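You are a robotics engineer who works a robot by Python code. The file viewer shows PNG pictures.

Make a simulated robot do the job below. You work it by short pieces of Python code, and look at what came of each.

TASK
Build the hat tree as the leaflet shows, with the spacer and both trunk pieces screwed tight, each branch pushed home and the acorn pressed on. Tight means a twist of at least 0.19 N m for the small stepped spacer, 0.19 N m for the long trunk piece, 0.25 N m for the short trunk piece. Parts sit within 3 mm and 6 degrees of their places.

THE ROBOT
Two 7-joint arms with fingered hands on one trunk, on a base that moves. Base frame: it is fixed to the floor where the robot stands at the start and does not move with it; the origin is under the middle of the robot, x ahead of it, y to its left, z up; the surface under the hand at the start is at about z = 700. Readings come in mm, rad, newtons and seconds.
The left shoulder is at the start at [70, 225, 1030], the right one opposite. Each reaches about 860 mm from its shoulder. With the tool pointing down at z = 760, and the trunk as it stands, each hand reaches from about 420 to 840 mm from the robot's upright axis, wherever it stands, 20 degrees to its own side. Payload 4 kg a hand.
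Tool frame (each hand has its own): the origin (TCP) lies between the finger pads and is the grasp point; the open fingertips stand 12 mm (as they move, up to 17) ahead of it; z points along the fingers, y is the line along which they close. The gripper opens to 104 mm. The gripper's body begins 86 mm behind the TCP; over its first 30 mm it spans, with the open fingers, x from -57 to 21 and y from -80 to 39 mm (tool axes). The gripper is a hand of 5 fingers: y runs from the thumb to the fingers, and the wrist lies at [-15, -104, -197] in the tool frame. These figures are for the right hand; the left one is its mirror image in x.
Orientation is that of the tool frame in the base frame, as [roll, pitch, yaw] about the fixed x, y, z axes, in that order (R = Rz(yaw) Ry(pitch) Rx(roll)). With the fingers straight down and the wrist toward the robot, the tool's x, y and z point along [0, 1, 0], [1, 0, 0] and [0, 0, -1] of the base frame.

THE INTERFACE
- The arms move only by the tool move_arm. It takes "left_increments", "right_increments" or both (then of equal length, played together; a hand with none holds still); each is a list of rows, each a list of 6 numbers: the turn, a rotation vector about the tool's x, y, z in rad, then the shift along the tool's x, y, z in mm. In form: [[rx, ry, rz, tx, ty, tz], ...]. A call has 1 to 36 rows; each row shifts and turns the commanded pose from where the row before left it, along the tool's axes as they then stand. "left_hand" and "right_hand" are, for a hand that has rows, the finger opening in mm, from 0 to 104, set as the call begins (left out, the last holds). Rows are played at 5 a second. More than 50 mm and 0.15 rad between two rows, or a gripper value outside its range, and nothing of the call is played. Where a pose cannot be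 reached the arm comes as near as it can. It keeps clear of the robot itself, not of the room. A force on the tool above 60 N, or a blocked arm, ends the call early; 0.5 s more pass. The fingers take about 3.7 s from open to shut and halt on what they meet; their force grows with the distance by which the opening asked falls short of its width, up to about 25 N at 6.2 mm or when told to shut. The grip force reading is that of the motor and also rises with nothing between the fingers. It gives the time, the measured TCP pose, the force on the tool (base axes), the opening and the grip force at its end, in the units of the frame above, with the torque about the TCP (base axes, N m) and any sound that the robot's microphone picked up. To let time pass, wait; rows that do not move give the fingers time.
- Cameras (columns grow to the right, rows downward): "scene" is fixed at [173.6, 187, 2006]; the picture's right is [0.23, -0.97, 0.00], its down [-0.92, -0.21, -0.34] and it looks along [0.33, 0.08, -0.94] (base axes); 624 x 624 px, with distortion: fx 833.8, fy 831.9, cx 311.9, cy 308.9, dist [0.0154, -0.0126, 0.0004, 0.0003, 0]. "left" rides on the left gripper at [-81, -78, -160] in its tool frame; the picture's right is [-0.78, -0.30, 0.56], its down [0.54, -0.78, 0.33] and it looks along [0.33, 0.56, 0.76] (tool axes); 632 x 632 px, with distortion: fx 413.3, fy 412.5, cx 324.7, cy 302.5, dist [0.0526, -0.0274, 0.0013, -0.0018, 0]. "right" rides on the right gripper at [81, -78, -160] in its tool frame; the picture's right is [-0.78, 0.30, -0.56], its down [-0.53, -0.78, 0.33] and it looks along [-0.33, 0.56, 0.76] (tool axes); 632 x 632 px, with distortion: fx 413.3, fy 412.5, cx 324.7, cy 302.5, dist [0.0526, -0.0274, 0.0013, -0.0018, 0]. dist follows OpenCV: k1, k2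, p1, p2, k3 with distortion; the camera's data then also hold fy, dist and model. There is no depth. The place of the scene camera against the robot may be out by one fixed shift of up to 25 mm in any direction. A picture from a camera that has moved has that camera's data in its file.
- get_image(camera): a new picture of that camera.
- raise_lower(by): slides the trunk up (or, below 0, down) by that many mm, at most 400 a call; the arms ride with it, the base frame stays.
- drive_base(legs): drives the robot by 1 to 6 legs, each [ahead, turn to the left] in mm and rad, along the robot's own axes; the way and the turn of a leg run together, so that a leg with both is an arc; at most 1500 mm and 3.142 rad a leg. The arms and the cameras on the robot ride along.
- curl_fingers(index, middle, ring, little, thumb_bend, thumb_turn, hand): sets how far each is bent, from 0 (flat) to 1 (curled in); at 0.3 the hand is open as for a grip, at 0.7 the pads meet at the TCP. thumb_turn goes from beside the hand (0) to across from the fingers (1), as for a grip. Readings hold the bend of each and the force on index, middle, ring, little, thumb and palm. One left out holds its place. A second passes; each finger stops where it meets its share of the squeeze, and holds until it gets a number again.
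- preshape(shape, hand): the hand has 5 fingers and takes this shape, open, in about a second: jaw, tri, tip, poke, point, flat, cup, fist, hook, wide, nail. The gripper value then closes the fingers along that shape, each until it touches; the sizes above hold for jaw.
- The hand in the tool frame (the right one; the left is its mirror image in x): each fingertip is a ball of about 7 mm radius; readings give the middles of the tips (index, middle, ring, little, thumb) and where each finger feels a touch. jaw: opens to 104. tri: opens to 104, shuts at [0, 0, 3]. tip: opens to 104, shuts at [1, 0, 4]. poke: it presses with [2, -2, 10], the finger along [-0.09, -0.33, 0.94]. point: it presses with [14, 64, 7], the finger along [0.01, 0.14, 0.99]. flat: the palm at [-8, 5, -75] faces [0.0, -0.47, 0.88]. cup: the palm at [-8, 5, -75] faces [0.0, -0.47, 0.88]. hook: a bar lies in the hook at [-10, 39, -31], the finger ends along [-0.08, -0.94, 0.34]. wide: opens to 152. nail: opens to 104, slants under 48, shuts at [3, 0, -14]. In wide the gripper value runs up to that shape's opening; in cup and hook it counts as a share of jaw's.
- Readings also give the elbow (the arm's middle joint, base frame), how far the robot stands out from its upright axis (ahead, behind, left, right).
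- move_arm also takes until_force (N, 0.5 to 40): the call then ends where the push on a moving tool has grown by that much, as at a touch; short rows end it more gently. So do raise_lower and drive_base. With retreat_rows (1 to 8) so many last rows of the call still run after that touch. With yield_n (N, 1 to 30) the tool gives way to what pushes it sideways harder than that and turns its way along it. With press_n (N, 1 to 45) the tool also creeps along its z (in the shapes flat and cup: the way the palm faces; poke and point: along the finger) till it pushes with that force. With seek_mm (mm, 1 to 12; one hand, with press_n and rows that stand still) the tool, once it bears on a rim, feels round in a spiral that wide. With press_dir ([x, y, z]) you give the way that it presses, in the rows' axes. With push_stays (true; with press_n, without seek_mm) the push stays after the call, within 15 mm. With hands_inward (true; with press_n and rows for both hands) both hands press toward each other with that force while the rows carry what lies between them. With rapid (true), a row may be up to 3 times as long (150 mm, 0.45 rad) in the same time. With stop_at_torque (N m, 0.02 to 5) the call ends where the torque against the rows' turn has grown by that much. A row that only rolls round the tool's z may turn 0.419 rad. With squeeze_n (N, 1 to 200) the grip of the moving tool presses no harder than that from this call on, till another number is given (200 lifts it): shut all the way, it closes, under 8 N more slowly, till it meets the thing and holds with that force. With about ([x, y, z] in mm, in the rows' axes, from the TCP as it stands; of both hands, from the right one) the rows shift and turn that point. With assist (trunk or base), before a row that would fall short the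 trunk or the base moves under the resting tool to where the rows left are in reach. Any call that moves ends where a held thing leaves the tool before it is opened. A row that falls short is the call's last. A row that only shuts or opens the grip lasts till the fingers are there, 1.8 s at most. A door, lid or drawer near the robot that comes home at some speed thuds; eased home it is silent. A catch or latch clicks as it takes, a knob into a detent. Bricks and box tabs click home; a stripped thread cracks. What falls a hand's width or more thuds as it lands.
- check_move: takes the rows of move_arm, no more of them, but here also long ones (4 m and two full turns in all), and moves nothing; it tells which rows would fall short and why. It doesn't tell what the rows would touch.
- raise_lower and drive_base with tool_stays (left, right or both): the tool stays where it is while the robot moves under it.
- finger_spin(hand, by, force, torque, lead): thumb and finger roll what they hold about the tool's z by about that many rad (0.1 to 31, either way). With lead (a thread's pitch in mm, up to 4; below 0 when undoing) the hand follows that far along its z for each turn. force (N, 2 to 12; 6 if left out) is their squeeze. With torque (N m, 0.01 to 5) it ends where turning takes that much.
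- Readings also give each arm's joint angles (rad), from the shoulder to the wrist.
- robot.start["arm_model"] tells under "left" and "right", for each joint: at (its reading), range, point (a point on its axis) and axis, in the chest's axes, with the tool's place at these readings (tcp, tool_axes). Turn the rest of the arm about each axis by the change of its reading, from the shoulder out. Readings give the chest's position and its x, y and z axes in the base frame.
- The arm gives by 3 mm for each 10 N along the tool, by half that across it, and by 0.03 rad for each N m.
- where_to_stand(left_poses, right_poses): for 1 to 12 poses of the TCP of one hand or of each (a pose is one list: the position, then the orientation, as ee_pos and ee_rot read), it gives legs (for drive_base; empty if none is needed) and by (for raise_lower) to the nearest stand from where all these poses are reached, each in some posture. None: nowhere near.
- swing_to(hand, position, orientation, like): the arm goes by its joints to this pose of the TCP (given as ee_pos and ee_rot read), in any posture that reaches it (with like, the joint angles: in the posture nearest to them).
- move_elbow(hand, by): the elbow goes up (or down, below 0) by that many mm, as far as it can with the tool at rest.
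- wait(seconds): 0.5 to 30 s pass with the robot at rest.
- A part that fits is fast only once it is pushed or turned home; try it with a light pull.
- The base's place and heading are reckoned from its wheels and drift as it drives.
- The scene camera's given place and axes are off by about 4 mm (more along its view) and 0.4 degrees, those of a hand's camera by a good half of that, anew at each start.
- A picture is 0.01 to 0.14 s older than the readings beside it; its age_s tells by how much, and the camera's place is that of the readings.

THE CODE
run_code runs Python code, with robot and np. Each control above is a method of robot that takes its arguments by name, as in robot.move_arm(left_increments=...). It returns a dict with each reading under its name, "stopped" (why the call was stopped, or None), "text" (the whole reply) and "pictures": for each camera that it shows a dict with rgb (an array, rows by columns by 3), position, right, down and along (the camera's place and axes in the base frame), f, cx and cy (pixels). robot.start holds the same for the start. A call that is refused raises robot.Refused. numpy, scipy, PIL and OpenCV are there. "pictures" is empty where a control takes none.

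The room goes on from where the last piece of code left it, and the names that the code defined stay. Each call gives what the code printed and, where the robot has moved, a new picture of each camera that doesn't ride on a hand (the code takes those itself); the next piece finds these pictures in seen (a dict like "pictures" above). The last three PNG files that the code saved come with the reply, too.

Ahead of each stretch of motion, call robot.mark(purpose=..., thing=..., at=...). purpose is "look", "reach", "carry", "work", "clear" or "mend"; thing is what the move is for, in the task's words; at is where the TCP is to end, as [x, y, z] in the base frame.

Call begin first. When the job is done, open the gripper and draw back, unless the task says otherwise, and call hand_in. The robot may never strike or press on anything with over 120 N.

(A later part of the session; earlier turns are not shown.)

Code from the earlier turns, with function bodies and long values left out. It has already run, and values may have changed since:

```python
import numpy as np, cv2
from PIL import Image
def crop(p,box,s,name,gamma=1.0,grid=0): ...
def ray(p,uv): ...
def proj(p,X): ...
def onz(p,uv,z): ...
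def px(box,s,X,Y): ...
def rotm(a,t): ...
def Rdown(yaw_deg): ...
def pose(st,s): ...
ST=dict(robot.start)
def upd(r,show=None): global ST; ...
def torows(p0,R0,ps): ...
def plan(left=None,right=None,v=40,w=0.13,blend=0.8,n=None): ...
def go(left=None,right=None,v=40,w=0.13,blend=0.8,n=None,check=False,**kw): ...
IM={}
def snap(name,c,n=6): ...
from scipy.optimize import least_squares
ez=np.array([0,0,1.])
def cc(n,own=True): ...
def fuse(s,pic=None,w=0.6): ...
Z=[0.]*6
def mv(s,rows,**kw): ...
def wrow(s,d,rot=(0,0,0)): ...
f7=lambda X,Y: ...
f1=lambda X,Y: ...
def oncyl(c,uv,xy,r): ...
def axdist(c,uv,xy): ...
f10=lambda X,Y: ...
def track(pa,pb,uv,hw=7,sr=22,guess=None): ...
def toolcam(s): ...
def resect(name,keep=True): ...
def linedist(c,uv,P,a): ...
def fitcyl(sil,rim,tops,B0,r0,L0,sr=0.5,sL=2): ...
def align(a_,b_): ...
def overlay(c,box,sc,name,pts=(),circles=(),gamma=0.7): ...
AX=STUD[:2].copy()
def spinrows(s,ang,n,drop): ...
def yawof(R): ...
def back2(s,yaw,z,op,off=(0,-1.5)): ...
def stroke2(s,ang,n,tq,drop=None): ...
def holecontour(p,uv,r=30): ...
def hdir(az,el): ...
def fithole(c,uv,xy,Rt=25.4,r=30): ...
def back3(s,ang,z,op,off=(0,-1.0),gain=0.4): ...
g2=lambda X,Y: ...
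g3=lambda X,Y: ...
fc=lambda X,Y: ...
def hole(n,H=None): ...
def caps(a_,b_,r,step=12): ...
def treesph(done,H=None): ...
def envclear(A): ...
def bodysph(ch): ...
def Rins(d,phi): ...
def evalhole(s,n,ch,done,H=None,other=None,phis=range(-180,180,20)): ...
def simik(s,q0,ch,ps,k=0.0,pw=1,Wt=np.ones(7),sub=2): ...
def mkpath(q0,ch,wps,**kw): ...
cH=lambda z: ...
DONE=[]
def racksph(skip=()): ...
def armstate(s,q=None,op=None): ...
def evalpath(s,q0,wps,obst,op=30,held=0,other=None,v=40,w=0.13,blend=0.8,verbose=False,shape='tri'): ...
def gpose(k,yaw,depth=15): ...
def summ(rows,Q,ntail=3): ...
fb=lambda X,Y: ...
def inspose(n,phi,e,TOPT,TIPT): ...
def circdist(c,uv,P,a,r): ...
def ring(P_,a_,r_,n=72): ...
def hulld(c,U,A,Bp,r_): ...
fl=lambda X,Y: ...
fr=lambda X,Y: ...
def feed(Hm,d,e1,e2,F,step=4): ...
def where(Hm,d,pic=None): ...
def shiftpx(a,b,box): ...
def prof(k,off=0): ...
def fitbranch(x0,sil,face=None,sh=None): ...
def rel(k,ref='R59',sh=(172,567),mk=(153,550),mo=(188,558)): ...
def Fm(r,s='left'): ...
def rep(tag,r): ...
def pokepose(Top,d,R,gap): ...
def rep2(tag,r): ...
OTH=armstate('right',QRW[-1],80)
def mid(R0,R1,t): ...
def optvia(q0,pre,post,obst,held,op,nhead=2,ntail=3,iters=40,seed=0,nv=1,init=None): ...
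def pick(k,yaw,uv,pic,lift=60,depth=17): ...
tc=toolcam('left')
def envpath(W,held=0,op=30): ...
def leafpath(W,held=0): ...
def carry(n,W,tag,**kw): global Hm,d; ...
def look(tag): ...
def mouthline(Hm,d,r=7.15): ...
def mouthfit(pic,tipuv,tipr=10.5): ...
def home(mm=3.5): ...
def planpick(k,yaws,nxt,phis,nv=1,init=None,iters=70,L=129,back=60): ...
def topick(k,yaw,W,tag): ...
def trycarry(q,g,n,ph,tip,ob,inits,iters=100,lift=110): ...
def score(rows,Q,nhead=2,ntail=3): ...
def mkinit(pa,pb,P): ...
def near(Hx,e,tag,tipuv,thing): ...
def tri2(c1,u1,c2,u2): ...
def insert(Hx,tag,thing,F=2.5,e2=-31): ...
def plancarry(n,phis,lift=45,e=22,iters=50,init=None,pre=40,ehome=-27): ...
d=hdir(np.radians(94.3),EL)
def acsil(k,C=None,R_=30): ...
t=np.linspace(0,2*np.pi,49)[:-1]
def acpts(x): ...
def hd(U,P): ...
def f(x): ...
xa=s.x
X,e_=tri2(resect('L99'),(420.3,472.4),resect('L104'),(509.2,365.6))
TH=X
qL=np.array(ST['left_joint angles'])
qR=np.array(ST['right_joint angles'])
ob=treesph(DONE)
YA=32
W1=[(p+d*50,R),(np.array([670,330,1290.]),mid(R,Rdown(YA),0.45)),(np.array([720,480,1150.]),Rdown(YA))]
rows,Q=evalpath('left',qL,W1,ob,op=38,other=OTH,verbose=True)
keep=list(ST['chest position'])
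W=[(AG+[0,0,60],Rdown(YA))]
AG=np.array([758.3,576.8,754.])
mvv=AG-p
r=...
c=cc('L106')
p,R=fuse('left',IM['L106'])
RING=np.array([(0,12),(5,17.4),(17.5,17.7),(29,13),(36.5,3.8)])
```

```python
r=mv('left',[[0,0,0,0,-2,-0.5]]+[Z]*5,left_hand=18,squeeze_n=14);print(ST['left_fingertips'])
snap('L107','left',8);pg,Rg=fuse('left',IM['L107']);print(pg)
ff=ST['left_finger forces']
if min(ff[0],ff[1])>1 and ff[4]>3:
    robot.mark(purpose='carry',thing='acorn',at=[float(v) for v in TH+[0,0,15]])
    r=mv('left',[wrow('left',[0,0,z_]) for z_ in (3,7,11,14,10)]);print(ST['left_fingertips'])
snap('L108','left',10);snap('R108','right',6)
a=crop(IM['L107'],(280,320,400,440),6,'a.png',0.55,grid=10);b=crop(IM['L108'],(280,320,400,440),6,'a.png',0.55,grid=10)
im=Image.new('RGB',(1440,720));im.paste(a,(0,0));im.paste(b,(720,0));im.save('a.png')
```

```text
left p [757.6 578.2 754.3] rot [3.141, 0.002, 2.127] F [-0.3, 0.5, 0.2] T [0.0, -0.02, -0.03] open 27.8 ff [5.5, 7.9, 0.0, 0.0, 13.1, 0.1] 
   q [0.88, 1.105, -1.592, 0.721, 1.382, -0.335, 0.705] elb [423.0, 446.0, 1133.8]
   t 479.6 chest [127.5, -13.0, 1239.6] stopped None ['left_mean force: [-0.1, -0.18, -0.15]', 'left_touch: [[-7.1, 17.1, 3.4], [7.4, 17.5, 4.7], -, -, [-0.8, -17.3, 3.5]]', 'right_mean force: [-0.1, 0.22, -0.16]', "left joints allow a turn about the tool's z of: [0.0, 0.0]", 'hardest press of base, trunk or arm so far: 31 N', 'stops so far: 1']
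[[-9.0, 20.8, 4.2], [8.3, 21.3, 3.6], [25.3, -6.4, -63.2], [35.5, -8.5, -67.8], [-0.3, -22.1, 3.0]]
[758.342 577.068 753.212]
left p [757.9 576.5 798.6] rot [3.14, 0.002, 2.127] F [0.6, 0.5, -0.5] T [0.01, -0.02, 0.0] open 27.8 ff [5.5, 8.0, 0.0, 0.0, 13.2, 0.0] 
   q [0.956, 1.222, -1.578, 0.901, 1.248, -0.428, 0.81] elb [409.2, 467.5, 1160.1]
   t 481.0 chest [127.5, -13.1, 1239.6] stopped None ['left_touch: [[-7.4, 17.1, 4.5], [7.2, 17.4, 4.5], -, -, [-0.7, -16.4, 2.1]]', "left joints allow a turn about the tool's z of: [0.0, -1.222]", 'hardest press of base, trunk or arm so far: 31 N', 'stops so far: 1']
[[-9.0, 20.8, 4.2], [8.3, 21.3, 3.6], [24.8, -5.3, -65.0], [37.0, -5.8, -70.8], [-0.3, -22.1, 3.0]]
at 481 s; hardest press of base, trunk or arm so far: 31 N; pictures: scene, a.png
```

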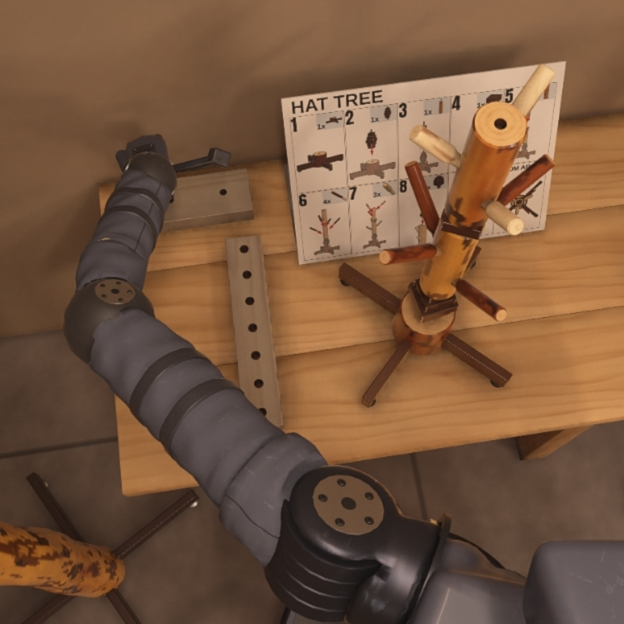

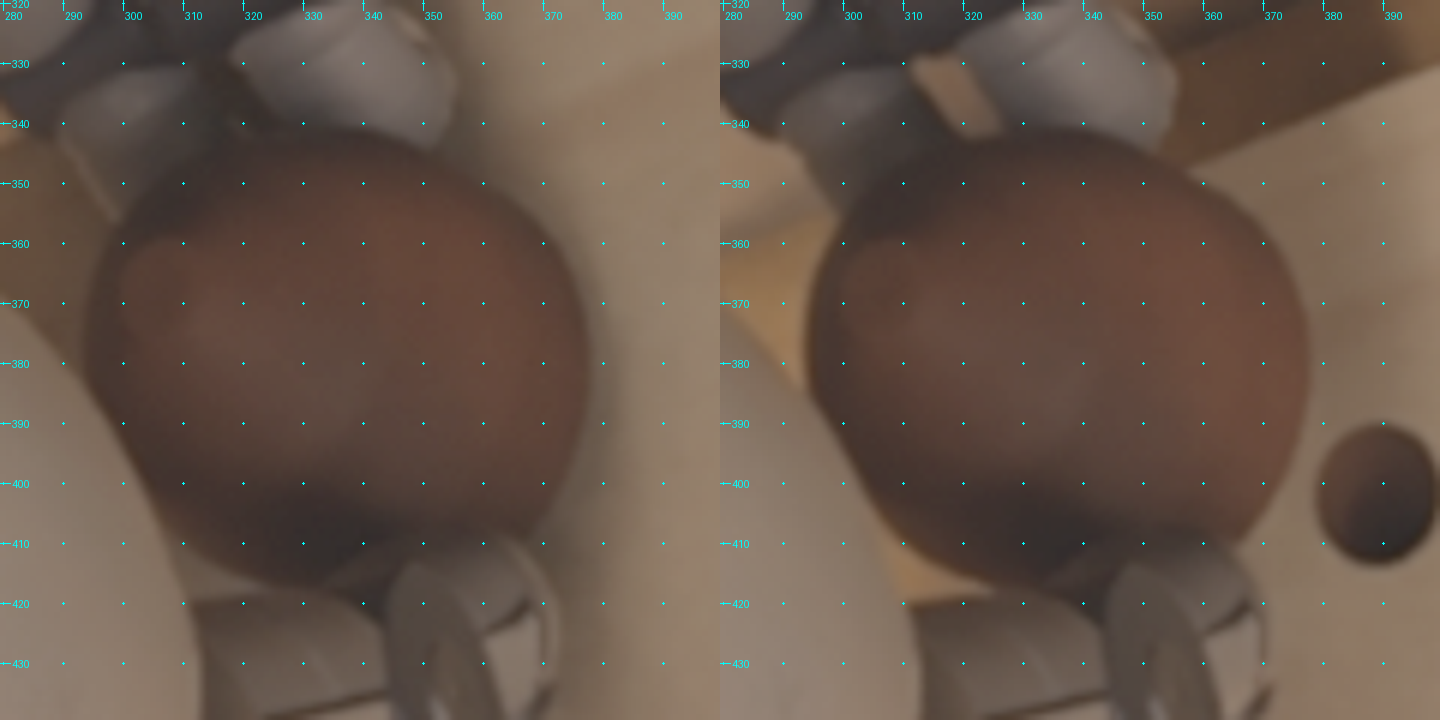

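```python
print(onz(tc,(389,402),60.2),onz(cc('L108'),(389,402),738))
yt=-35;q=np.array(ST['left_joint angles']);ob=treesph(DONE)
W3=[(np.array([695,385,1220.]),Rdown((YA+2*yt)/3)),(TH+[5,55,72],Rdown(yt)),(TH+[0,0,48],Rdown(yt))]
rows,Q3=evalpath('left',q,W3,ob,op=32,held=36,other=armstate('right'),verbose=True);print(envpath(W3,30))
t_=robot.check_move(left_increments=torows(*pose(ST,'left'),plan(W3)['left']))['text'];print(t_[:300])
assert 'every row is in reach' in t_ and rows[:,0].min()>55 and rows[:-3,3].min()>20
r=go(left=W3)
snap('L109','left',10);snap('R109','right',10);snap('S109','scene',6)
crop(IM['L109'],(280,320,460,460),6,'a.png',0.6,grid=10);crop(IM['R109'],(0,170,140,310),7,'b.png',0.6,grid=10)
```

```text
[ 2.27 -0.27 60.2 ] [758.494 576.396 738.   ]
  arm  137  131  136  141  127  117  110  107  106  108  112   96   65   86  107  129  137  145  148  146  147  149
 body  255  256  256  255  254  253  252  251  251  252  253  255  256  258  259  259  258  256  252  249  248  247
 hand  242  219  200  188  182  178  167  144  126  117  116  125  136  135  107   77   58   57   58   50   35   31
 held  412  395  378  352  323  297  272  252  235  220  209  205  179  146  113   82   53   37   44   35    8    2
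other  326  326  326  326  326  326  326  326  326  326  326  326  326  326  326  326  326  326  326  326  316  304
 marg   93  102  105  106  101   96   90   85   82   81   71   60   49   40   33   26   21   18   16   18   24   27
  err    0    0    0    0    0    0    0    0    0    0    0    0    0    0    0    0    0    0    0    0    0    0
 elbz 1171 1193 1209 1222 1231 1238 1243 1246 1247 1247 1247 1248 1250 1254 1260 1270 1284 1301 1321 1337 1342 1345
q [ 2.05  0.93 -1.15  1.69  1.71 -1.73  0.46]
[22, 35, 46, 56, 66, 76, 81, 91, 107, 118, 129, 96, 65, 85, 104, 111, 127, 155, 182, 211, 240, 250]
every row is in reach
left fingertips at the last pose, as now bent (base frame): [[656.0, 104.0, 1358.0], [666.0, 119.0, 1358.0], [654.0, 147.0, 1427.0], [660.0, 157.0, 1433.0], [626.0, 136.0, 1359.0]]
left p [ 645.   123.2 1361.5] rot [3.14, -0.002, 0.965] F [0.7, 0.8, -0.6] T [-0.01, -0.01, 0.04] open 28.4 ff [6.5, 8.1, 0.0, 0.1, 13.3, 0.0] 
   q [1.988, 0.901, -1.056, 1.691, 1.667, -1.778, 0.466] elb [481.0, 398.0, 1339.2]
   t 485.9 chest [128.0, -12.3, 1241.3] stopped None ['left_touch: [[-6.1, 16.5, 3.4], [7.9, 17.5, 3.4], -, -, [0.2, -16.3, 3.5]]', "left joints allow a turn about the tool's z of: [1.571, -2.094]", 'hardest press of base, trunk or arm so far: 31 N', 'stops so far: 1']
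   err left [3.396 0.054 0.288] [ 0.001 -0.002  0.005]
at 486 s; hardest press of base, trunk or arm so far: 31 N; pictures: scene, a.png, b.png
```

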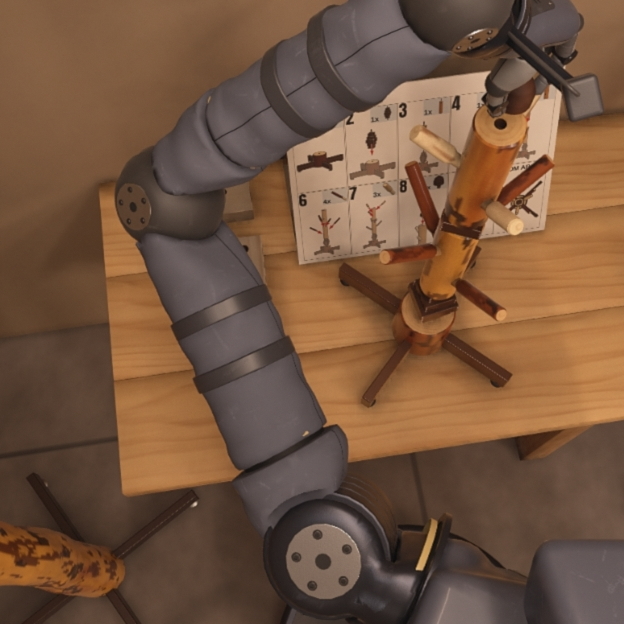

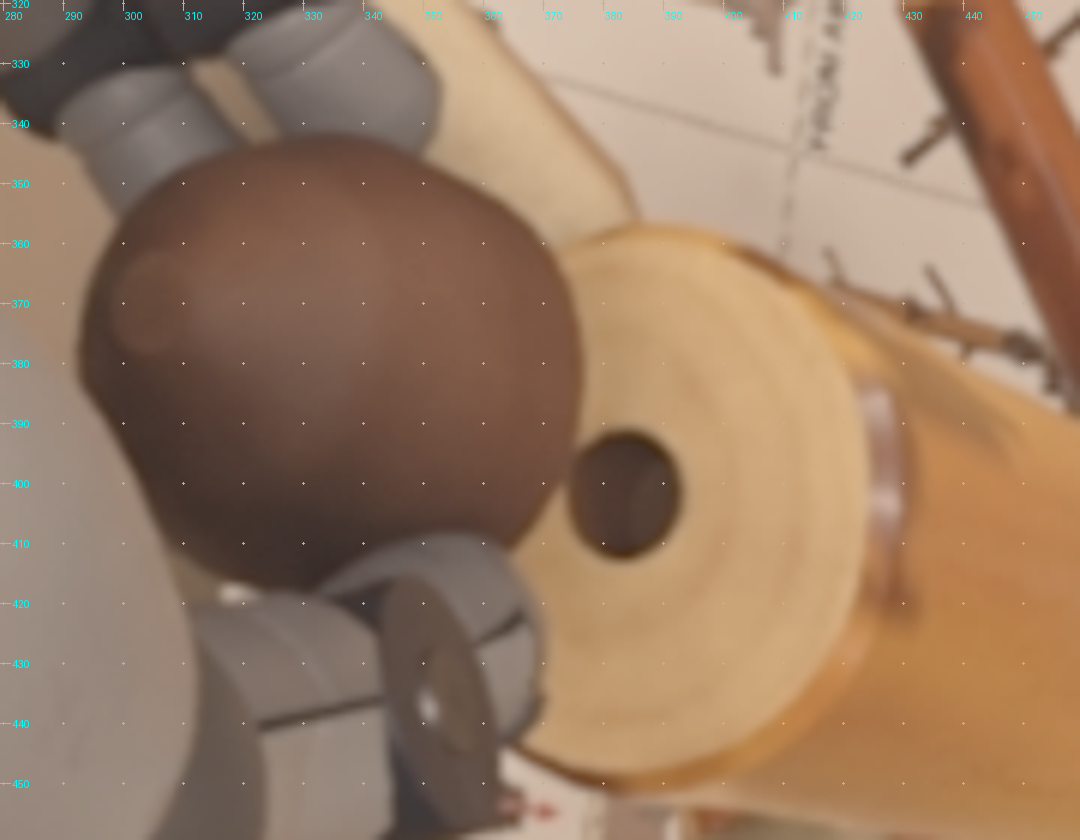

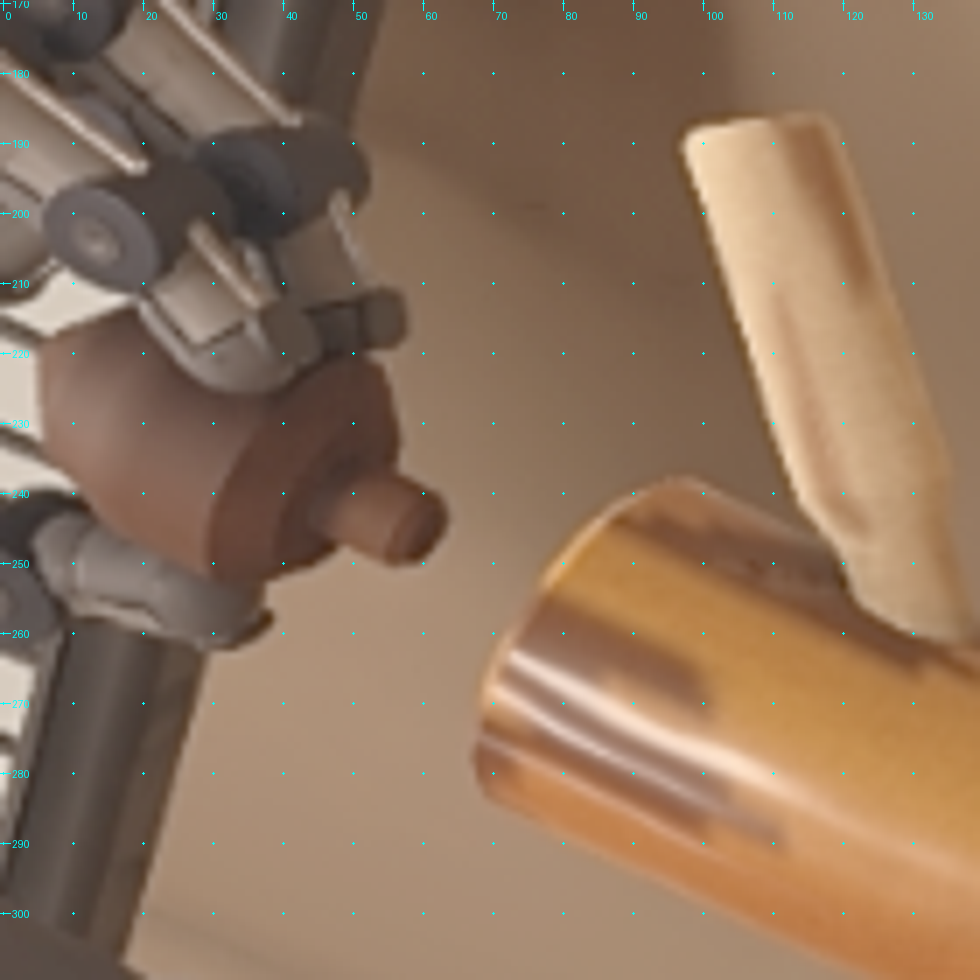

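```python
cL=resect('L109');cR=resect('R109');p,R=fuse('left',IM['L109'])
zt=(R.T@(TH-p))[2];Ht=onz(tc,(383.6,401.8),zt);print('hole in tool',Ht)
sil=np.array([px((280,320),6,*u) for u in [(78,350),(90,275),(125,210),(180,168),(250,143),(330,133),(410,155),(490,195),(545,245),(576,315),(585,385),(572,465),(535,530),(180,550),(250,582)]])
def acT(x): 
    a_=np.array([x[3],x[4],1.]);a_/=np.linalg.norm(a_);Rr_=align(ez,a_)
    return np.vstack([np.c_[r_*x[5]*np.cos(t),r_*x[5]*np.sin(t),np.full(48,-z_)] for z_,r_ in RING])@Rr_.T+x[:3],a_
s=least_squares(lambda x:np.r_[hd(proj(tc,acT(x)[0]),sil),(x[2]-15.2)*2,x[3:5]*20,proj(tc,x[:3]-36.5*acT(x)[1])-[304.6,369.8]],[0,0,15.2,0,0,1]);print(s.x.round(3),s.fun.round(1))
Bt=s.x[:3]
# right camera: peg against the trunk's top rim
rim=np.array([px((0,170),7,*u) for u in [(480,715),(505,635),(545,570),(600,512),(650,484)]]);Ux=np.array([px((0,170),7,*u) for u in [(760,512),(810,540),(560,848),(720,940)]])
def f(x):
    C=np.vstack([np.c_[r_*np.cos(t),r_*np.sin(t),np.full(48,z_)] for z_,r_ in ((0,23.4),(-2.5,25.4),(-60,25.4))])+TH
    return hd(proj(cR,C)+x,np.vstack([rim,Ux]))
s2=least_squares(f,[0,0]);print('R shift',s2.x,s2.fun.round(1))
for L in (0,12,13,14,15): print(L,proj(cR,TH+R@(Bt+[0,0,L]-Ht))+s2.x)
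print([(proj(cR,TH+R@v_)-proj(cR,TH)).round(2) for v_ in np.eye(3)])
```

```text
lf {'L109': 17}
L109 17 [-0.4 -0.2  0.1 -0.4  1.6 -1.2]
lf {'R109': 7}
R109 7 [ 0.2 -0.6  1.   0.6 -1.8 -1.8]
hole in tool [ 0.665 -2.968 48.072]
[ 1.329  0.46  15.097 -0.024 -0.03   1.026] [ 0.   0.5  0.8  0.1  0.6 -0.3 -1.  -0.4 -0.3 -0.1  0.5  1.2  0.8 -0.1
 -1.4 -0.2 -0.5 -0.6  0.4 -0.3]
R shift [ 1.468 -0.046] [-1.4 -0.   0.4  0.6  1.   1.6  1.2  1.1  3.1]
0 [ 48.482 240.558]
12 [ 61.311 246.841]
13 [ 62.373 247.361]
14 [ 63.433 247.88 ]
15 [ 64.492 248.398]
[array([ 0.58, -0.34]), array([ 0.31, -0.84]), array([1.03, 0.5 ])]
at 486 s; hardest press of base, trunk or arm so far: 31 N; pictures: none, as the robot has not moved
```

```python
robot.mark(purpose='work',thing='acorn',at=[float(v) for v in TH+[0,0,15]])
r=mv('left',[[0,0,0,-0.3,-1.7,7],[0,0,0,-0.3,-1.4,7],[0,0,0,0,0,4]])
snap('L110','left',10);snap('R110','right',10)
crop(IM['L110'],(280,320,460,460),6,'a.png',0.6,grid=10);crop(IM['R110'],(20,205,120,295),10,'b.png',0.6,grid=10)
```

```text
left p [ 639.6  124.3 1343.2] rot [3.14, -0.002, 0.965] F [-0.9, -0.8, 0.1] T [0.0, -0.02, 0.04] open 28.4 ff [6.4, 8.2, 0.1, 0.1, 13.4, 0.1] 
   q [1.951, 0.941, -1.051, 1.754, 1.667, -1.752, 0.483] elb [481.8, 408.3, 1325.5]
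   t 486.8 chest [128.1, -12.6, 1241.3] stopped None ['left_touch: [[-5.4, 17.1, 3.1], [7.6, 16.9, 4.1], -, -, [-0.1, -17.3, 3.1]]', "left joints allow a turn about the tool's z of: [1.571, -2.269]", 'hardest press of base, trunk or arm so far: 31 N', 'stops so far: 1']
at 487 s; hardest press of base, trunk or arm so far: 31 N; pictures: scene, a.png, b.png
```

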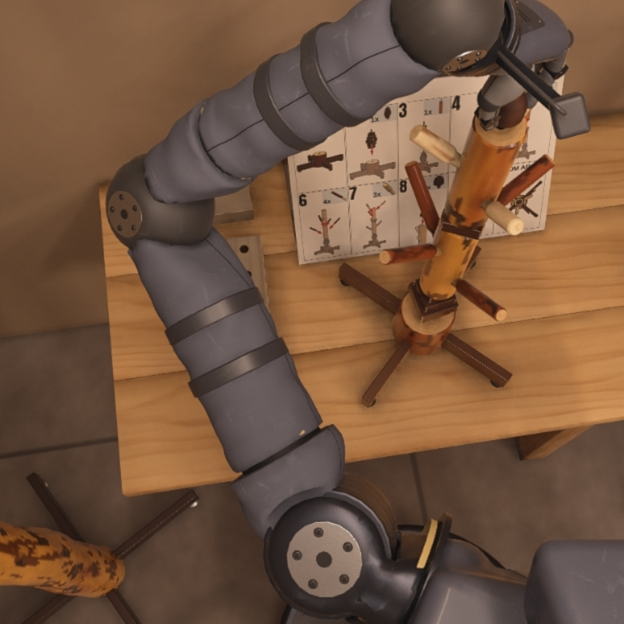

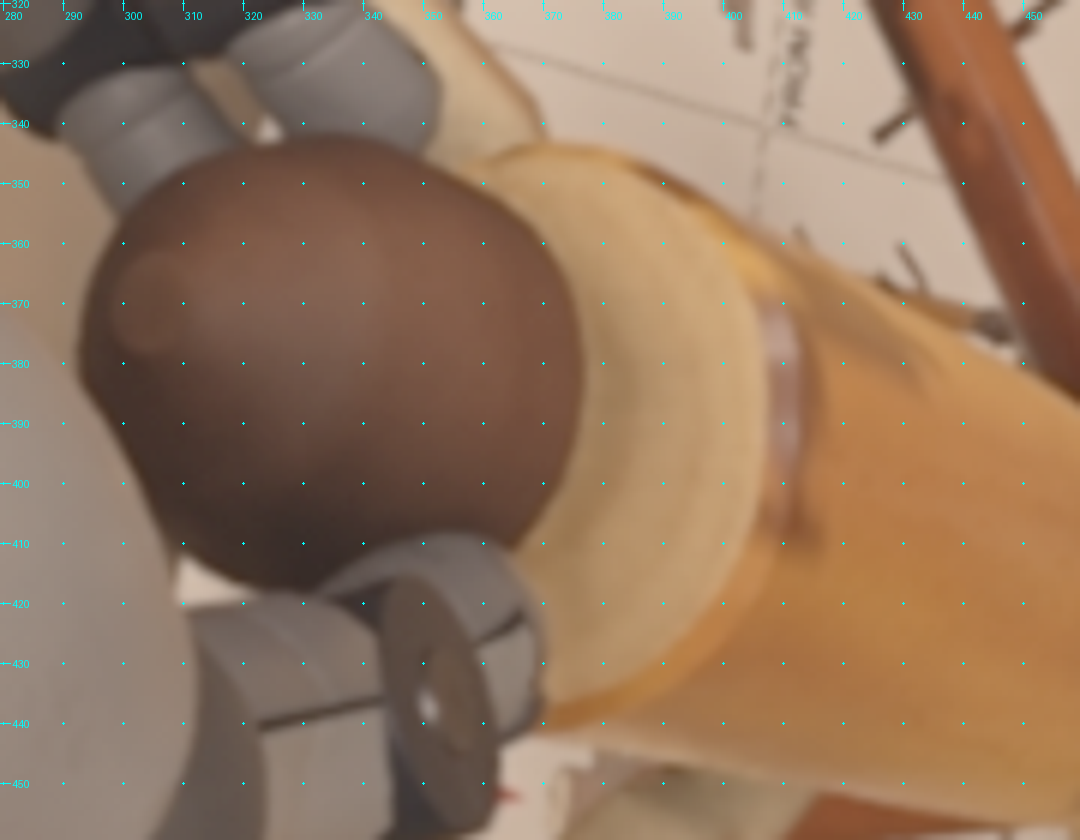

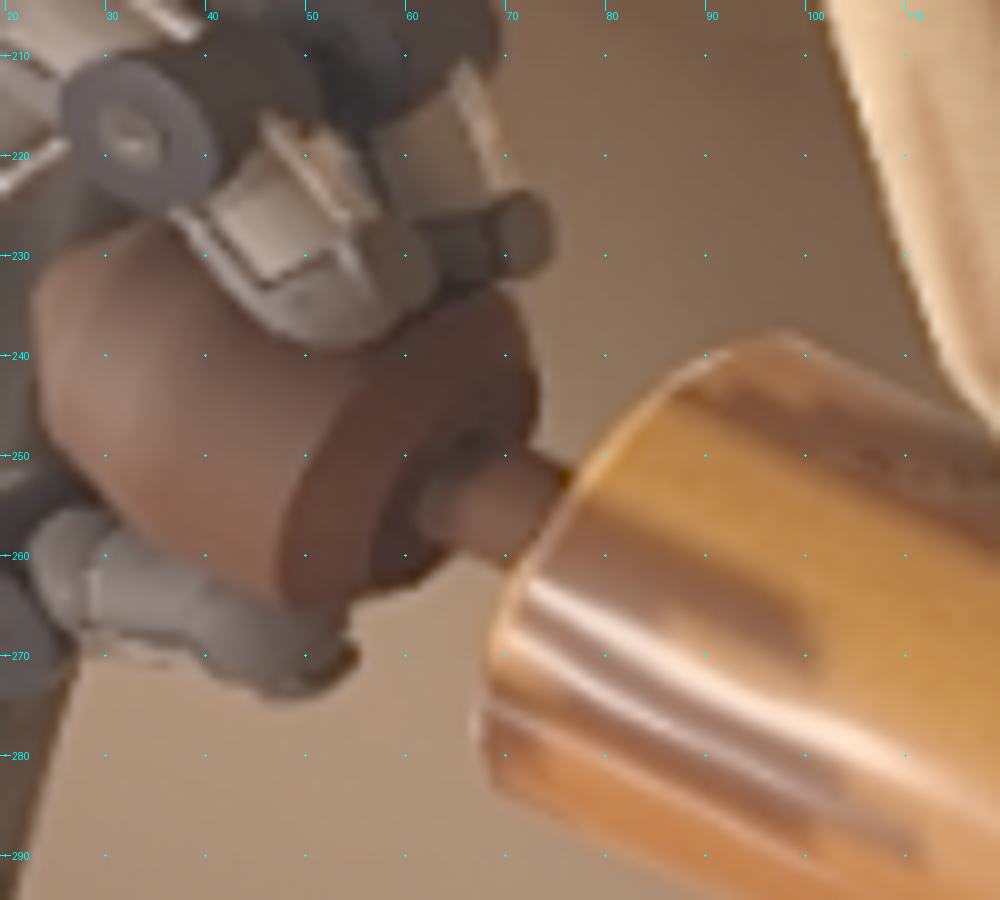

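```python
def rimfit(U,z0,r0=None):
    def f(x): return [np.linalg.norm(onz(tc,u,z0)[:2]-x[:2])-(x[2] if r0 is None else r0) for u in U]
    s=least_squares(f,[0,0,23.]);return s.x,s.fun
U109=[px((280,320),6,*u) for u in [(600,247),(690,244),(780,288),(845,380),(869,490),(845,610),(780,710),(690,765),(600,770)]]
U110=[px((280,320),6,*u) for u in [(510,163),(580,160),(670,203),(740,290),(768,400),(752,520),(700,620),(630,682),(560,708)]]
x1,f1=rimfit(U109,48.07);print(x1,f1.round(1))
p,R=fuse('left',IM['L110']);zt=(R.T@(TH-p))[2];x2,f2=rimfit(U110,zt,x1[2]);print(zt,x2,f2.round(1))
Ht2=np.r_[x2[:2]+(Ht[:2]-x1[:2]),zt];print(Ht2,Ht2-Bt)
# right camera: lateral offset of peg against trunk axis, from silhouettes
cR=cc('R110')
def azof(U): 
    o,v=ray(cR,U);return np.arctan2(v[1],v[0])
P_=lambda X,Y:px((20,205),10,X,Y)
tr=(np.mean([azof(P_(850,363)),azof(P_(930,405))])+np.mean([azof(P_(600,857)),azof(P_(680,896))]))/2
pe=(azof(P_(555,463))+azof(P_(490,563)))/2
print('peg right of axis by',-(pe-tr)*np.linalg.norm(cR['position'][:2]-AX),'dir in tool',R.T@np.array([np.sin(tr),-np.cos(tr),0]))
```

```text
[ 1.048 -2.919 23.986] [-0.3  0.2  0.3 -0.  -0.1 -0.3  0.   0.2 -0. ]
30.618289252503896 [ 1.11   0.922 23.   ] [ 0.   0.3 -0.  -0.1 -0.1 -0.1  0.1  0.2  0. ]
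[ 0.727  0.873 30.618] [-0.602  0.413 15.521]
peg right of axis by -0.4103760915800017 dir in tool [0.53  0.848 0.002]
at 487 s; hardest press of base, trunk or arm so far: 31 N; pictures: none, as the robot has not moved
```

```python
d=ez.copy()
r=mv('left',[[0,0,0,-0.3,0.5,2]]+[[0,0,0,0,0,2]]*9,until_force=3)
def acshow(tag):
    snap('L'+tag,'left',6);snap('R'+tag,'right',10);p,R=fuse('left',IM['L'+tag]);print('base above top',(p[2]-15.1-TH[2]).round(1),p.round(1))
    crop(IM['L'+tag],(280,320,460,460),5,'a.png',0.6,grid=10);crop(IM['R'+tag],(20,205,120,295),10,'b.png',0.6,grid=10)
acshow('111')
```

```text
left p [ 641.9  123.1 1327.2] rot [3.14, -0.002, 0.965] F [0.6, -0.5, -1.3] T [-0.01, 0.02, -0.01] open 28.4 ff [6.2, 8.7, 0.0, 0.1, 12.7, 0.0] 
   q [1.915, 0.965, -1.051, 1.801, 1.656, -1.723, 0.496] elb [476.5, 410.7, 1314.1]
   t 489.3 chest [128.0, -12.5, 1241.3] stopped stopped in row 10 (left hand): the force on the tool changed by as much as was asked; the commanded pose now lies on the row's line, as far along as the tool got ['left_touch: [[-5.9, 16.5, 3.0], [8.5, 17.6, 4.0], -, -, [1.1, -17.2, 2.4]]', "left joints allow a turn about the tool's z of: [1.745, -2.269]", 'heard: snap', 'hardest press of base, trunk or arm so far: 31 N', 'stops so far: 1', "stopped in row 10 (left hand): the force on the tool changed by as much as was asked; the commanded pose now lies on the row's line, as far along as the tool got"]
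base above top -1.8 [ 641.7  124.  1326.5]
at 489 s; hardest press of base, trunk or arm so far: 31 N; pictures: scene, a.png, b.png
```

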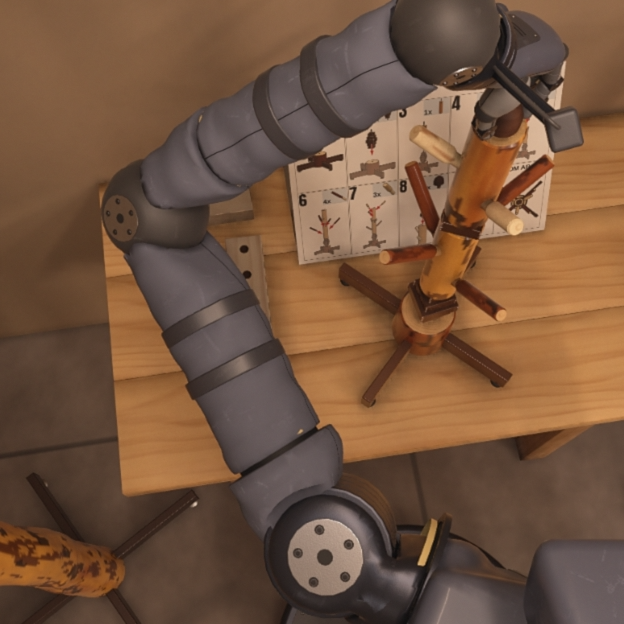

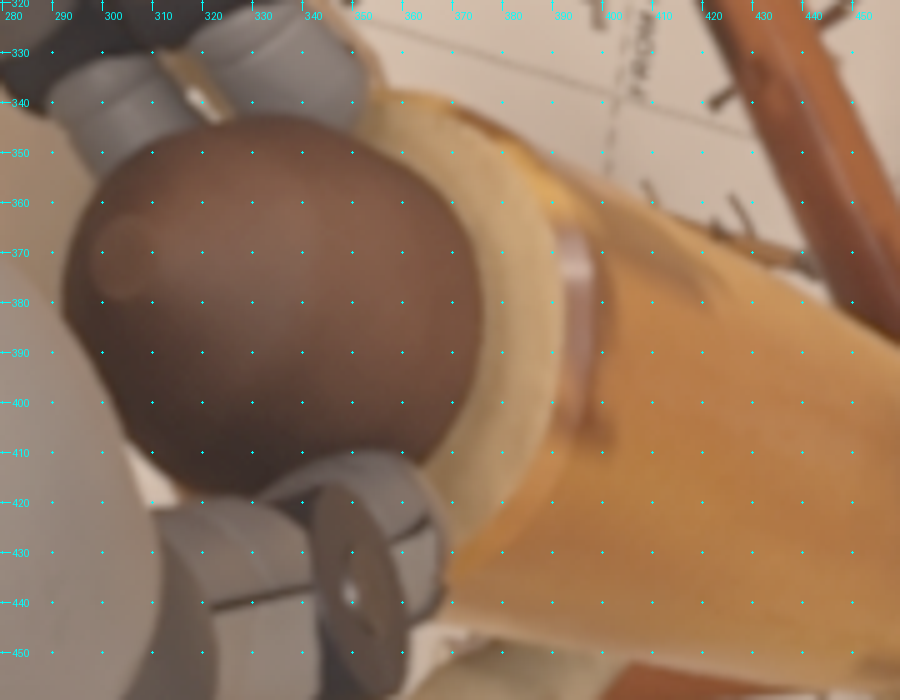

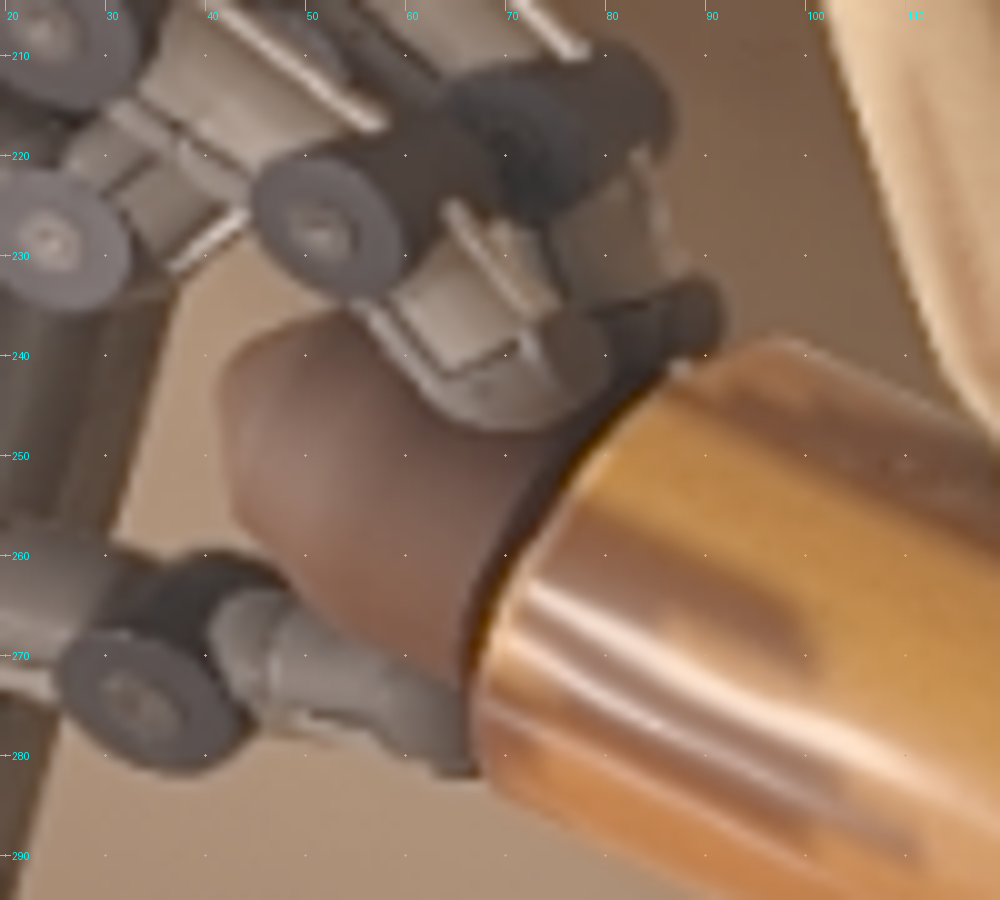

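```python
def heard(r): return [l for l in r['text'].split('\n') if 'heard' in l]
r=upd(robot.move_arm(left_increments=[[0,0,0,0,0,2.2]]*2+[Z,Z]));print('press',r['left_mean force'],heard(r),ST['left_ee_pos'],ST['left_finger forces']);snap('R112','right',6)
Fz=r['left_mean force'][2];up=Fz/2.3+1.3;print(up)
r=upd(robot.move_arm(left_increments=[[0,0,0,0,0,-up/3]]*3+[Z,Z,Z]));print('pull',r['left_mean force'],heard(r),ST['left_ee_pos'],ST['left_finger forces']);snap('R113','right',6)
for k in ('R112','R113'): print(k,(track(IM['R111'],IM[k],(43,243),6,8)[0]-[43,243]).round(2),(track(IM['R111'],IM[k],(97,239),5,8)[0]-[97,239]).round(2))
```

```text
press [0.87, 0.53, 4.01] [] [642.0, 122.9, 1326.7] [6.3, 8.8, 0.1, 0.1, 13.4, 0.0]
3.0434782608695654
pull [0.25, -1.43, 0.63] [] [640.0, 123.7, 1326.8] [6.6, 8.3, 0.1, 0.0, 13.2, 0.1]
R112 [ 0.32 -0.05] [ 0.82 -0.23]
R113 [ 0.63 -0.36] [ 0.94 -0.19]
at 491 s; hardest press of base, trunk or arm so far: 31 N; pictures: scene
```

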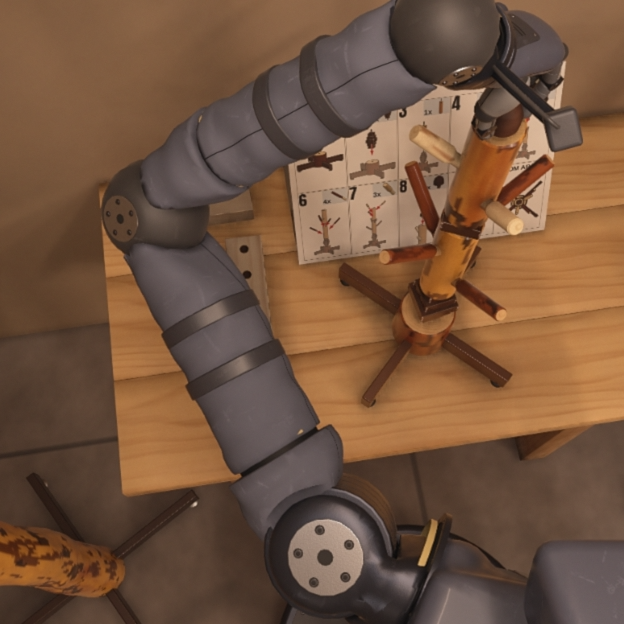

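```python
r=upd(robot.move_arm(left_increments=[wrow('left',[0,-0.3,1.2])]*2+[Z,Z,Z]));print('pull',r['left_mean force'],heard(r),ST['left_ee_pos'],ST['left_finger forces']);snap('R114','right',6)
for k in ('R114',): print(k,(track(IM['R111'],IM[k],(43,243),6,8)[0]-[43,243]).round(2),(track(IM['R111'],IM[k],(97,239),5,8)[0]-[97,239]).round(2))
```

```text
pull [-0.29, -0.54, -5.96] [] [642.1, 123.0, 1328.3] [6.2, 7.5, 0.1, 0.0, 12.2, 0.0]
R114 [-0.06 -0.09] [-0.73 -0.13]
at 493 s; hardest press of base, trunk or arm so far: 31 N; pictures: scene
```

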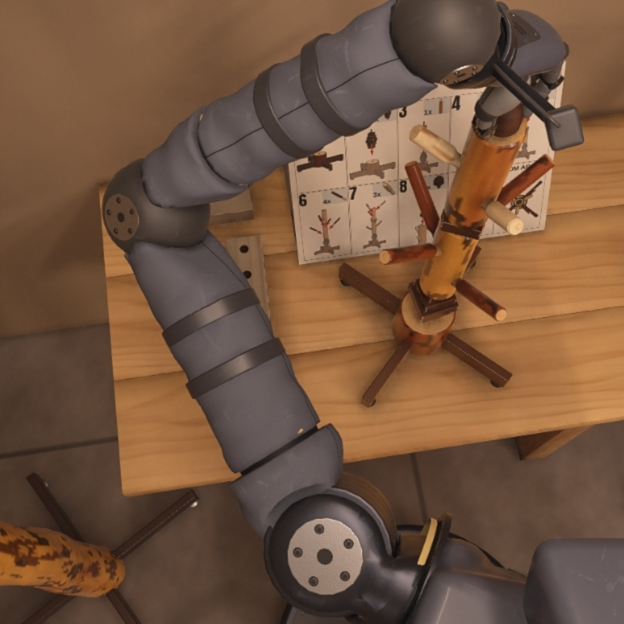

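```python
p,R=pose(ST,'left');q=np.array(ST['left_joint angles'])
ob=np.vstack([treesph(DONE),caps(TH+[0,0,12],TH+[0,0,20],18)])
W4=[(p+[0,0,70],R),(np.array([560,250,1385.]),Rdown(-35)@rotm([1,0,0],0.0)),(np.array([520,320,1290.]),Rdown(-35))]
rows,Q=evalpath('left',q,W4,ob,op=52,other=armstate('right'),verbose=True);print(envpath(W4))
t_=robot.check_move(left_increments=torows(*pose(ST,'left'),plan(W4)['left']))['text'];print(t_[:100])
assert 'every row is in reach' in t_ and rows[:,0].min()>45 and rows[2:,2].min()>10 and rows[:,5].min()>3
robot.mark(purpose='clear',thing='acorn',at=[float(v) for v in W4[-1][0]])
r=upd(robot.move_arm(left_increments=[wrow('left',[0,0,-2.6])]));print(heard(r),ST['left_wrist_force'])
r=upd(robot.move_arm(left_increments=[Z],left_hand=52));print(heard(r),ST['left_opening'],ST['left_finger forces'])
snap('L115o','left',6)
r=go(left=W4)
snap('L115','left',12);snap('R115','right',12);snap('S115','scene',12)
crop(IM['L115'],(0,0,632,632),2,'a.png',0.8);crop(IM['R115'],(0,140,420,460),3,'b.png',0.8);crop(IM['S115'],(320,40,590,420),3.5,'c.png',0.8)
```

```text
arm  156  152  154  149  145  147  154  131  114  106  106
 body  250  246  244  246  249  250  252  253  254  252  250
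 hand    6   24   34   34   48   74   97   95   98  107  112
 held    6   24   34   34   48   74   97   95   98  107  112
other  287  312  326  326  326  326  326  326  326  326  326
 marg   27   22   20   18   16   14   12   13   16   18   19
  err    0    0    0    0    0    0    0    0    0    0    0
 elbz 1327 1349 1360 1355 1347 1336 1321 1299 1274 1249 1241
q [ 2.21  1.64 -1.22  2.01  1.97 -1.81  0.13]
[250, 249, 244, 234, 222, 211, 200, 191, 182, 173, 171]
every row is in reach
left fingertips at the last pose, as now bent (base frame): [[530.0, 302.0, 12
[] [-0.6, 0.9, -0.5]
[] 52.0 [0.1, 0.0, 0.0, 0.0, 0.0, 0.0]
left p [ 522.   321.3 1288.9] rot [-3.141, -0.004, 0.96] F [-0.7, 0.2, 1.0] T [-0.01, 0.03, 0.01] open 52.3 ff [0.0, 0.0, 0.1, 0.2, 0.0, 0.0] 
   q [1.967, 1.658, -1.002, 2.014, 1.976, -1.787, 0.117] elb [293.4, 519.6, 1245.1]
   t 497.4 chest [127.7, -14.4, 1239.4] stopped None ["left joints allow a turn about the tool's z of: [1.047, -0.698]", 'hardest press of base, trunk or arm so far: 31 N', 'stops so far: 1']
   err left [ 2.   1.3 -1.1] [ 0.004 -0.002  0.   ]
at 497 s; hardest press of base, trunk or arm so far: 31 N; pictures: scene, a.png, b.png, c.png
```

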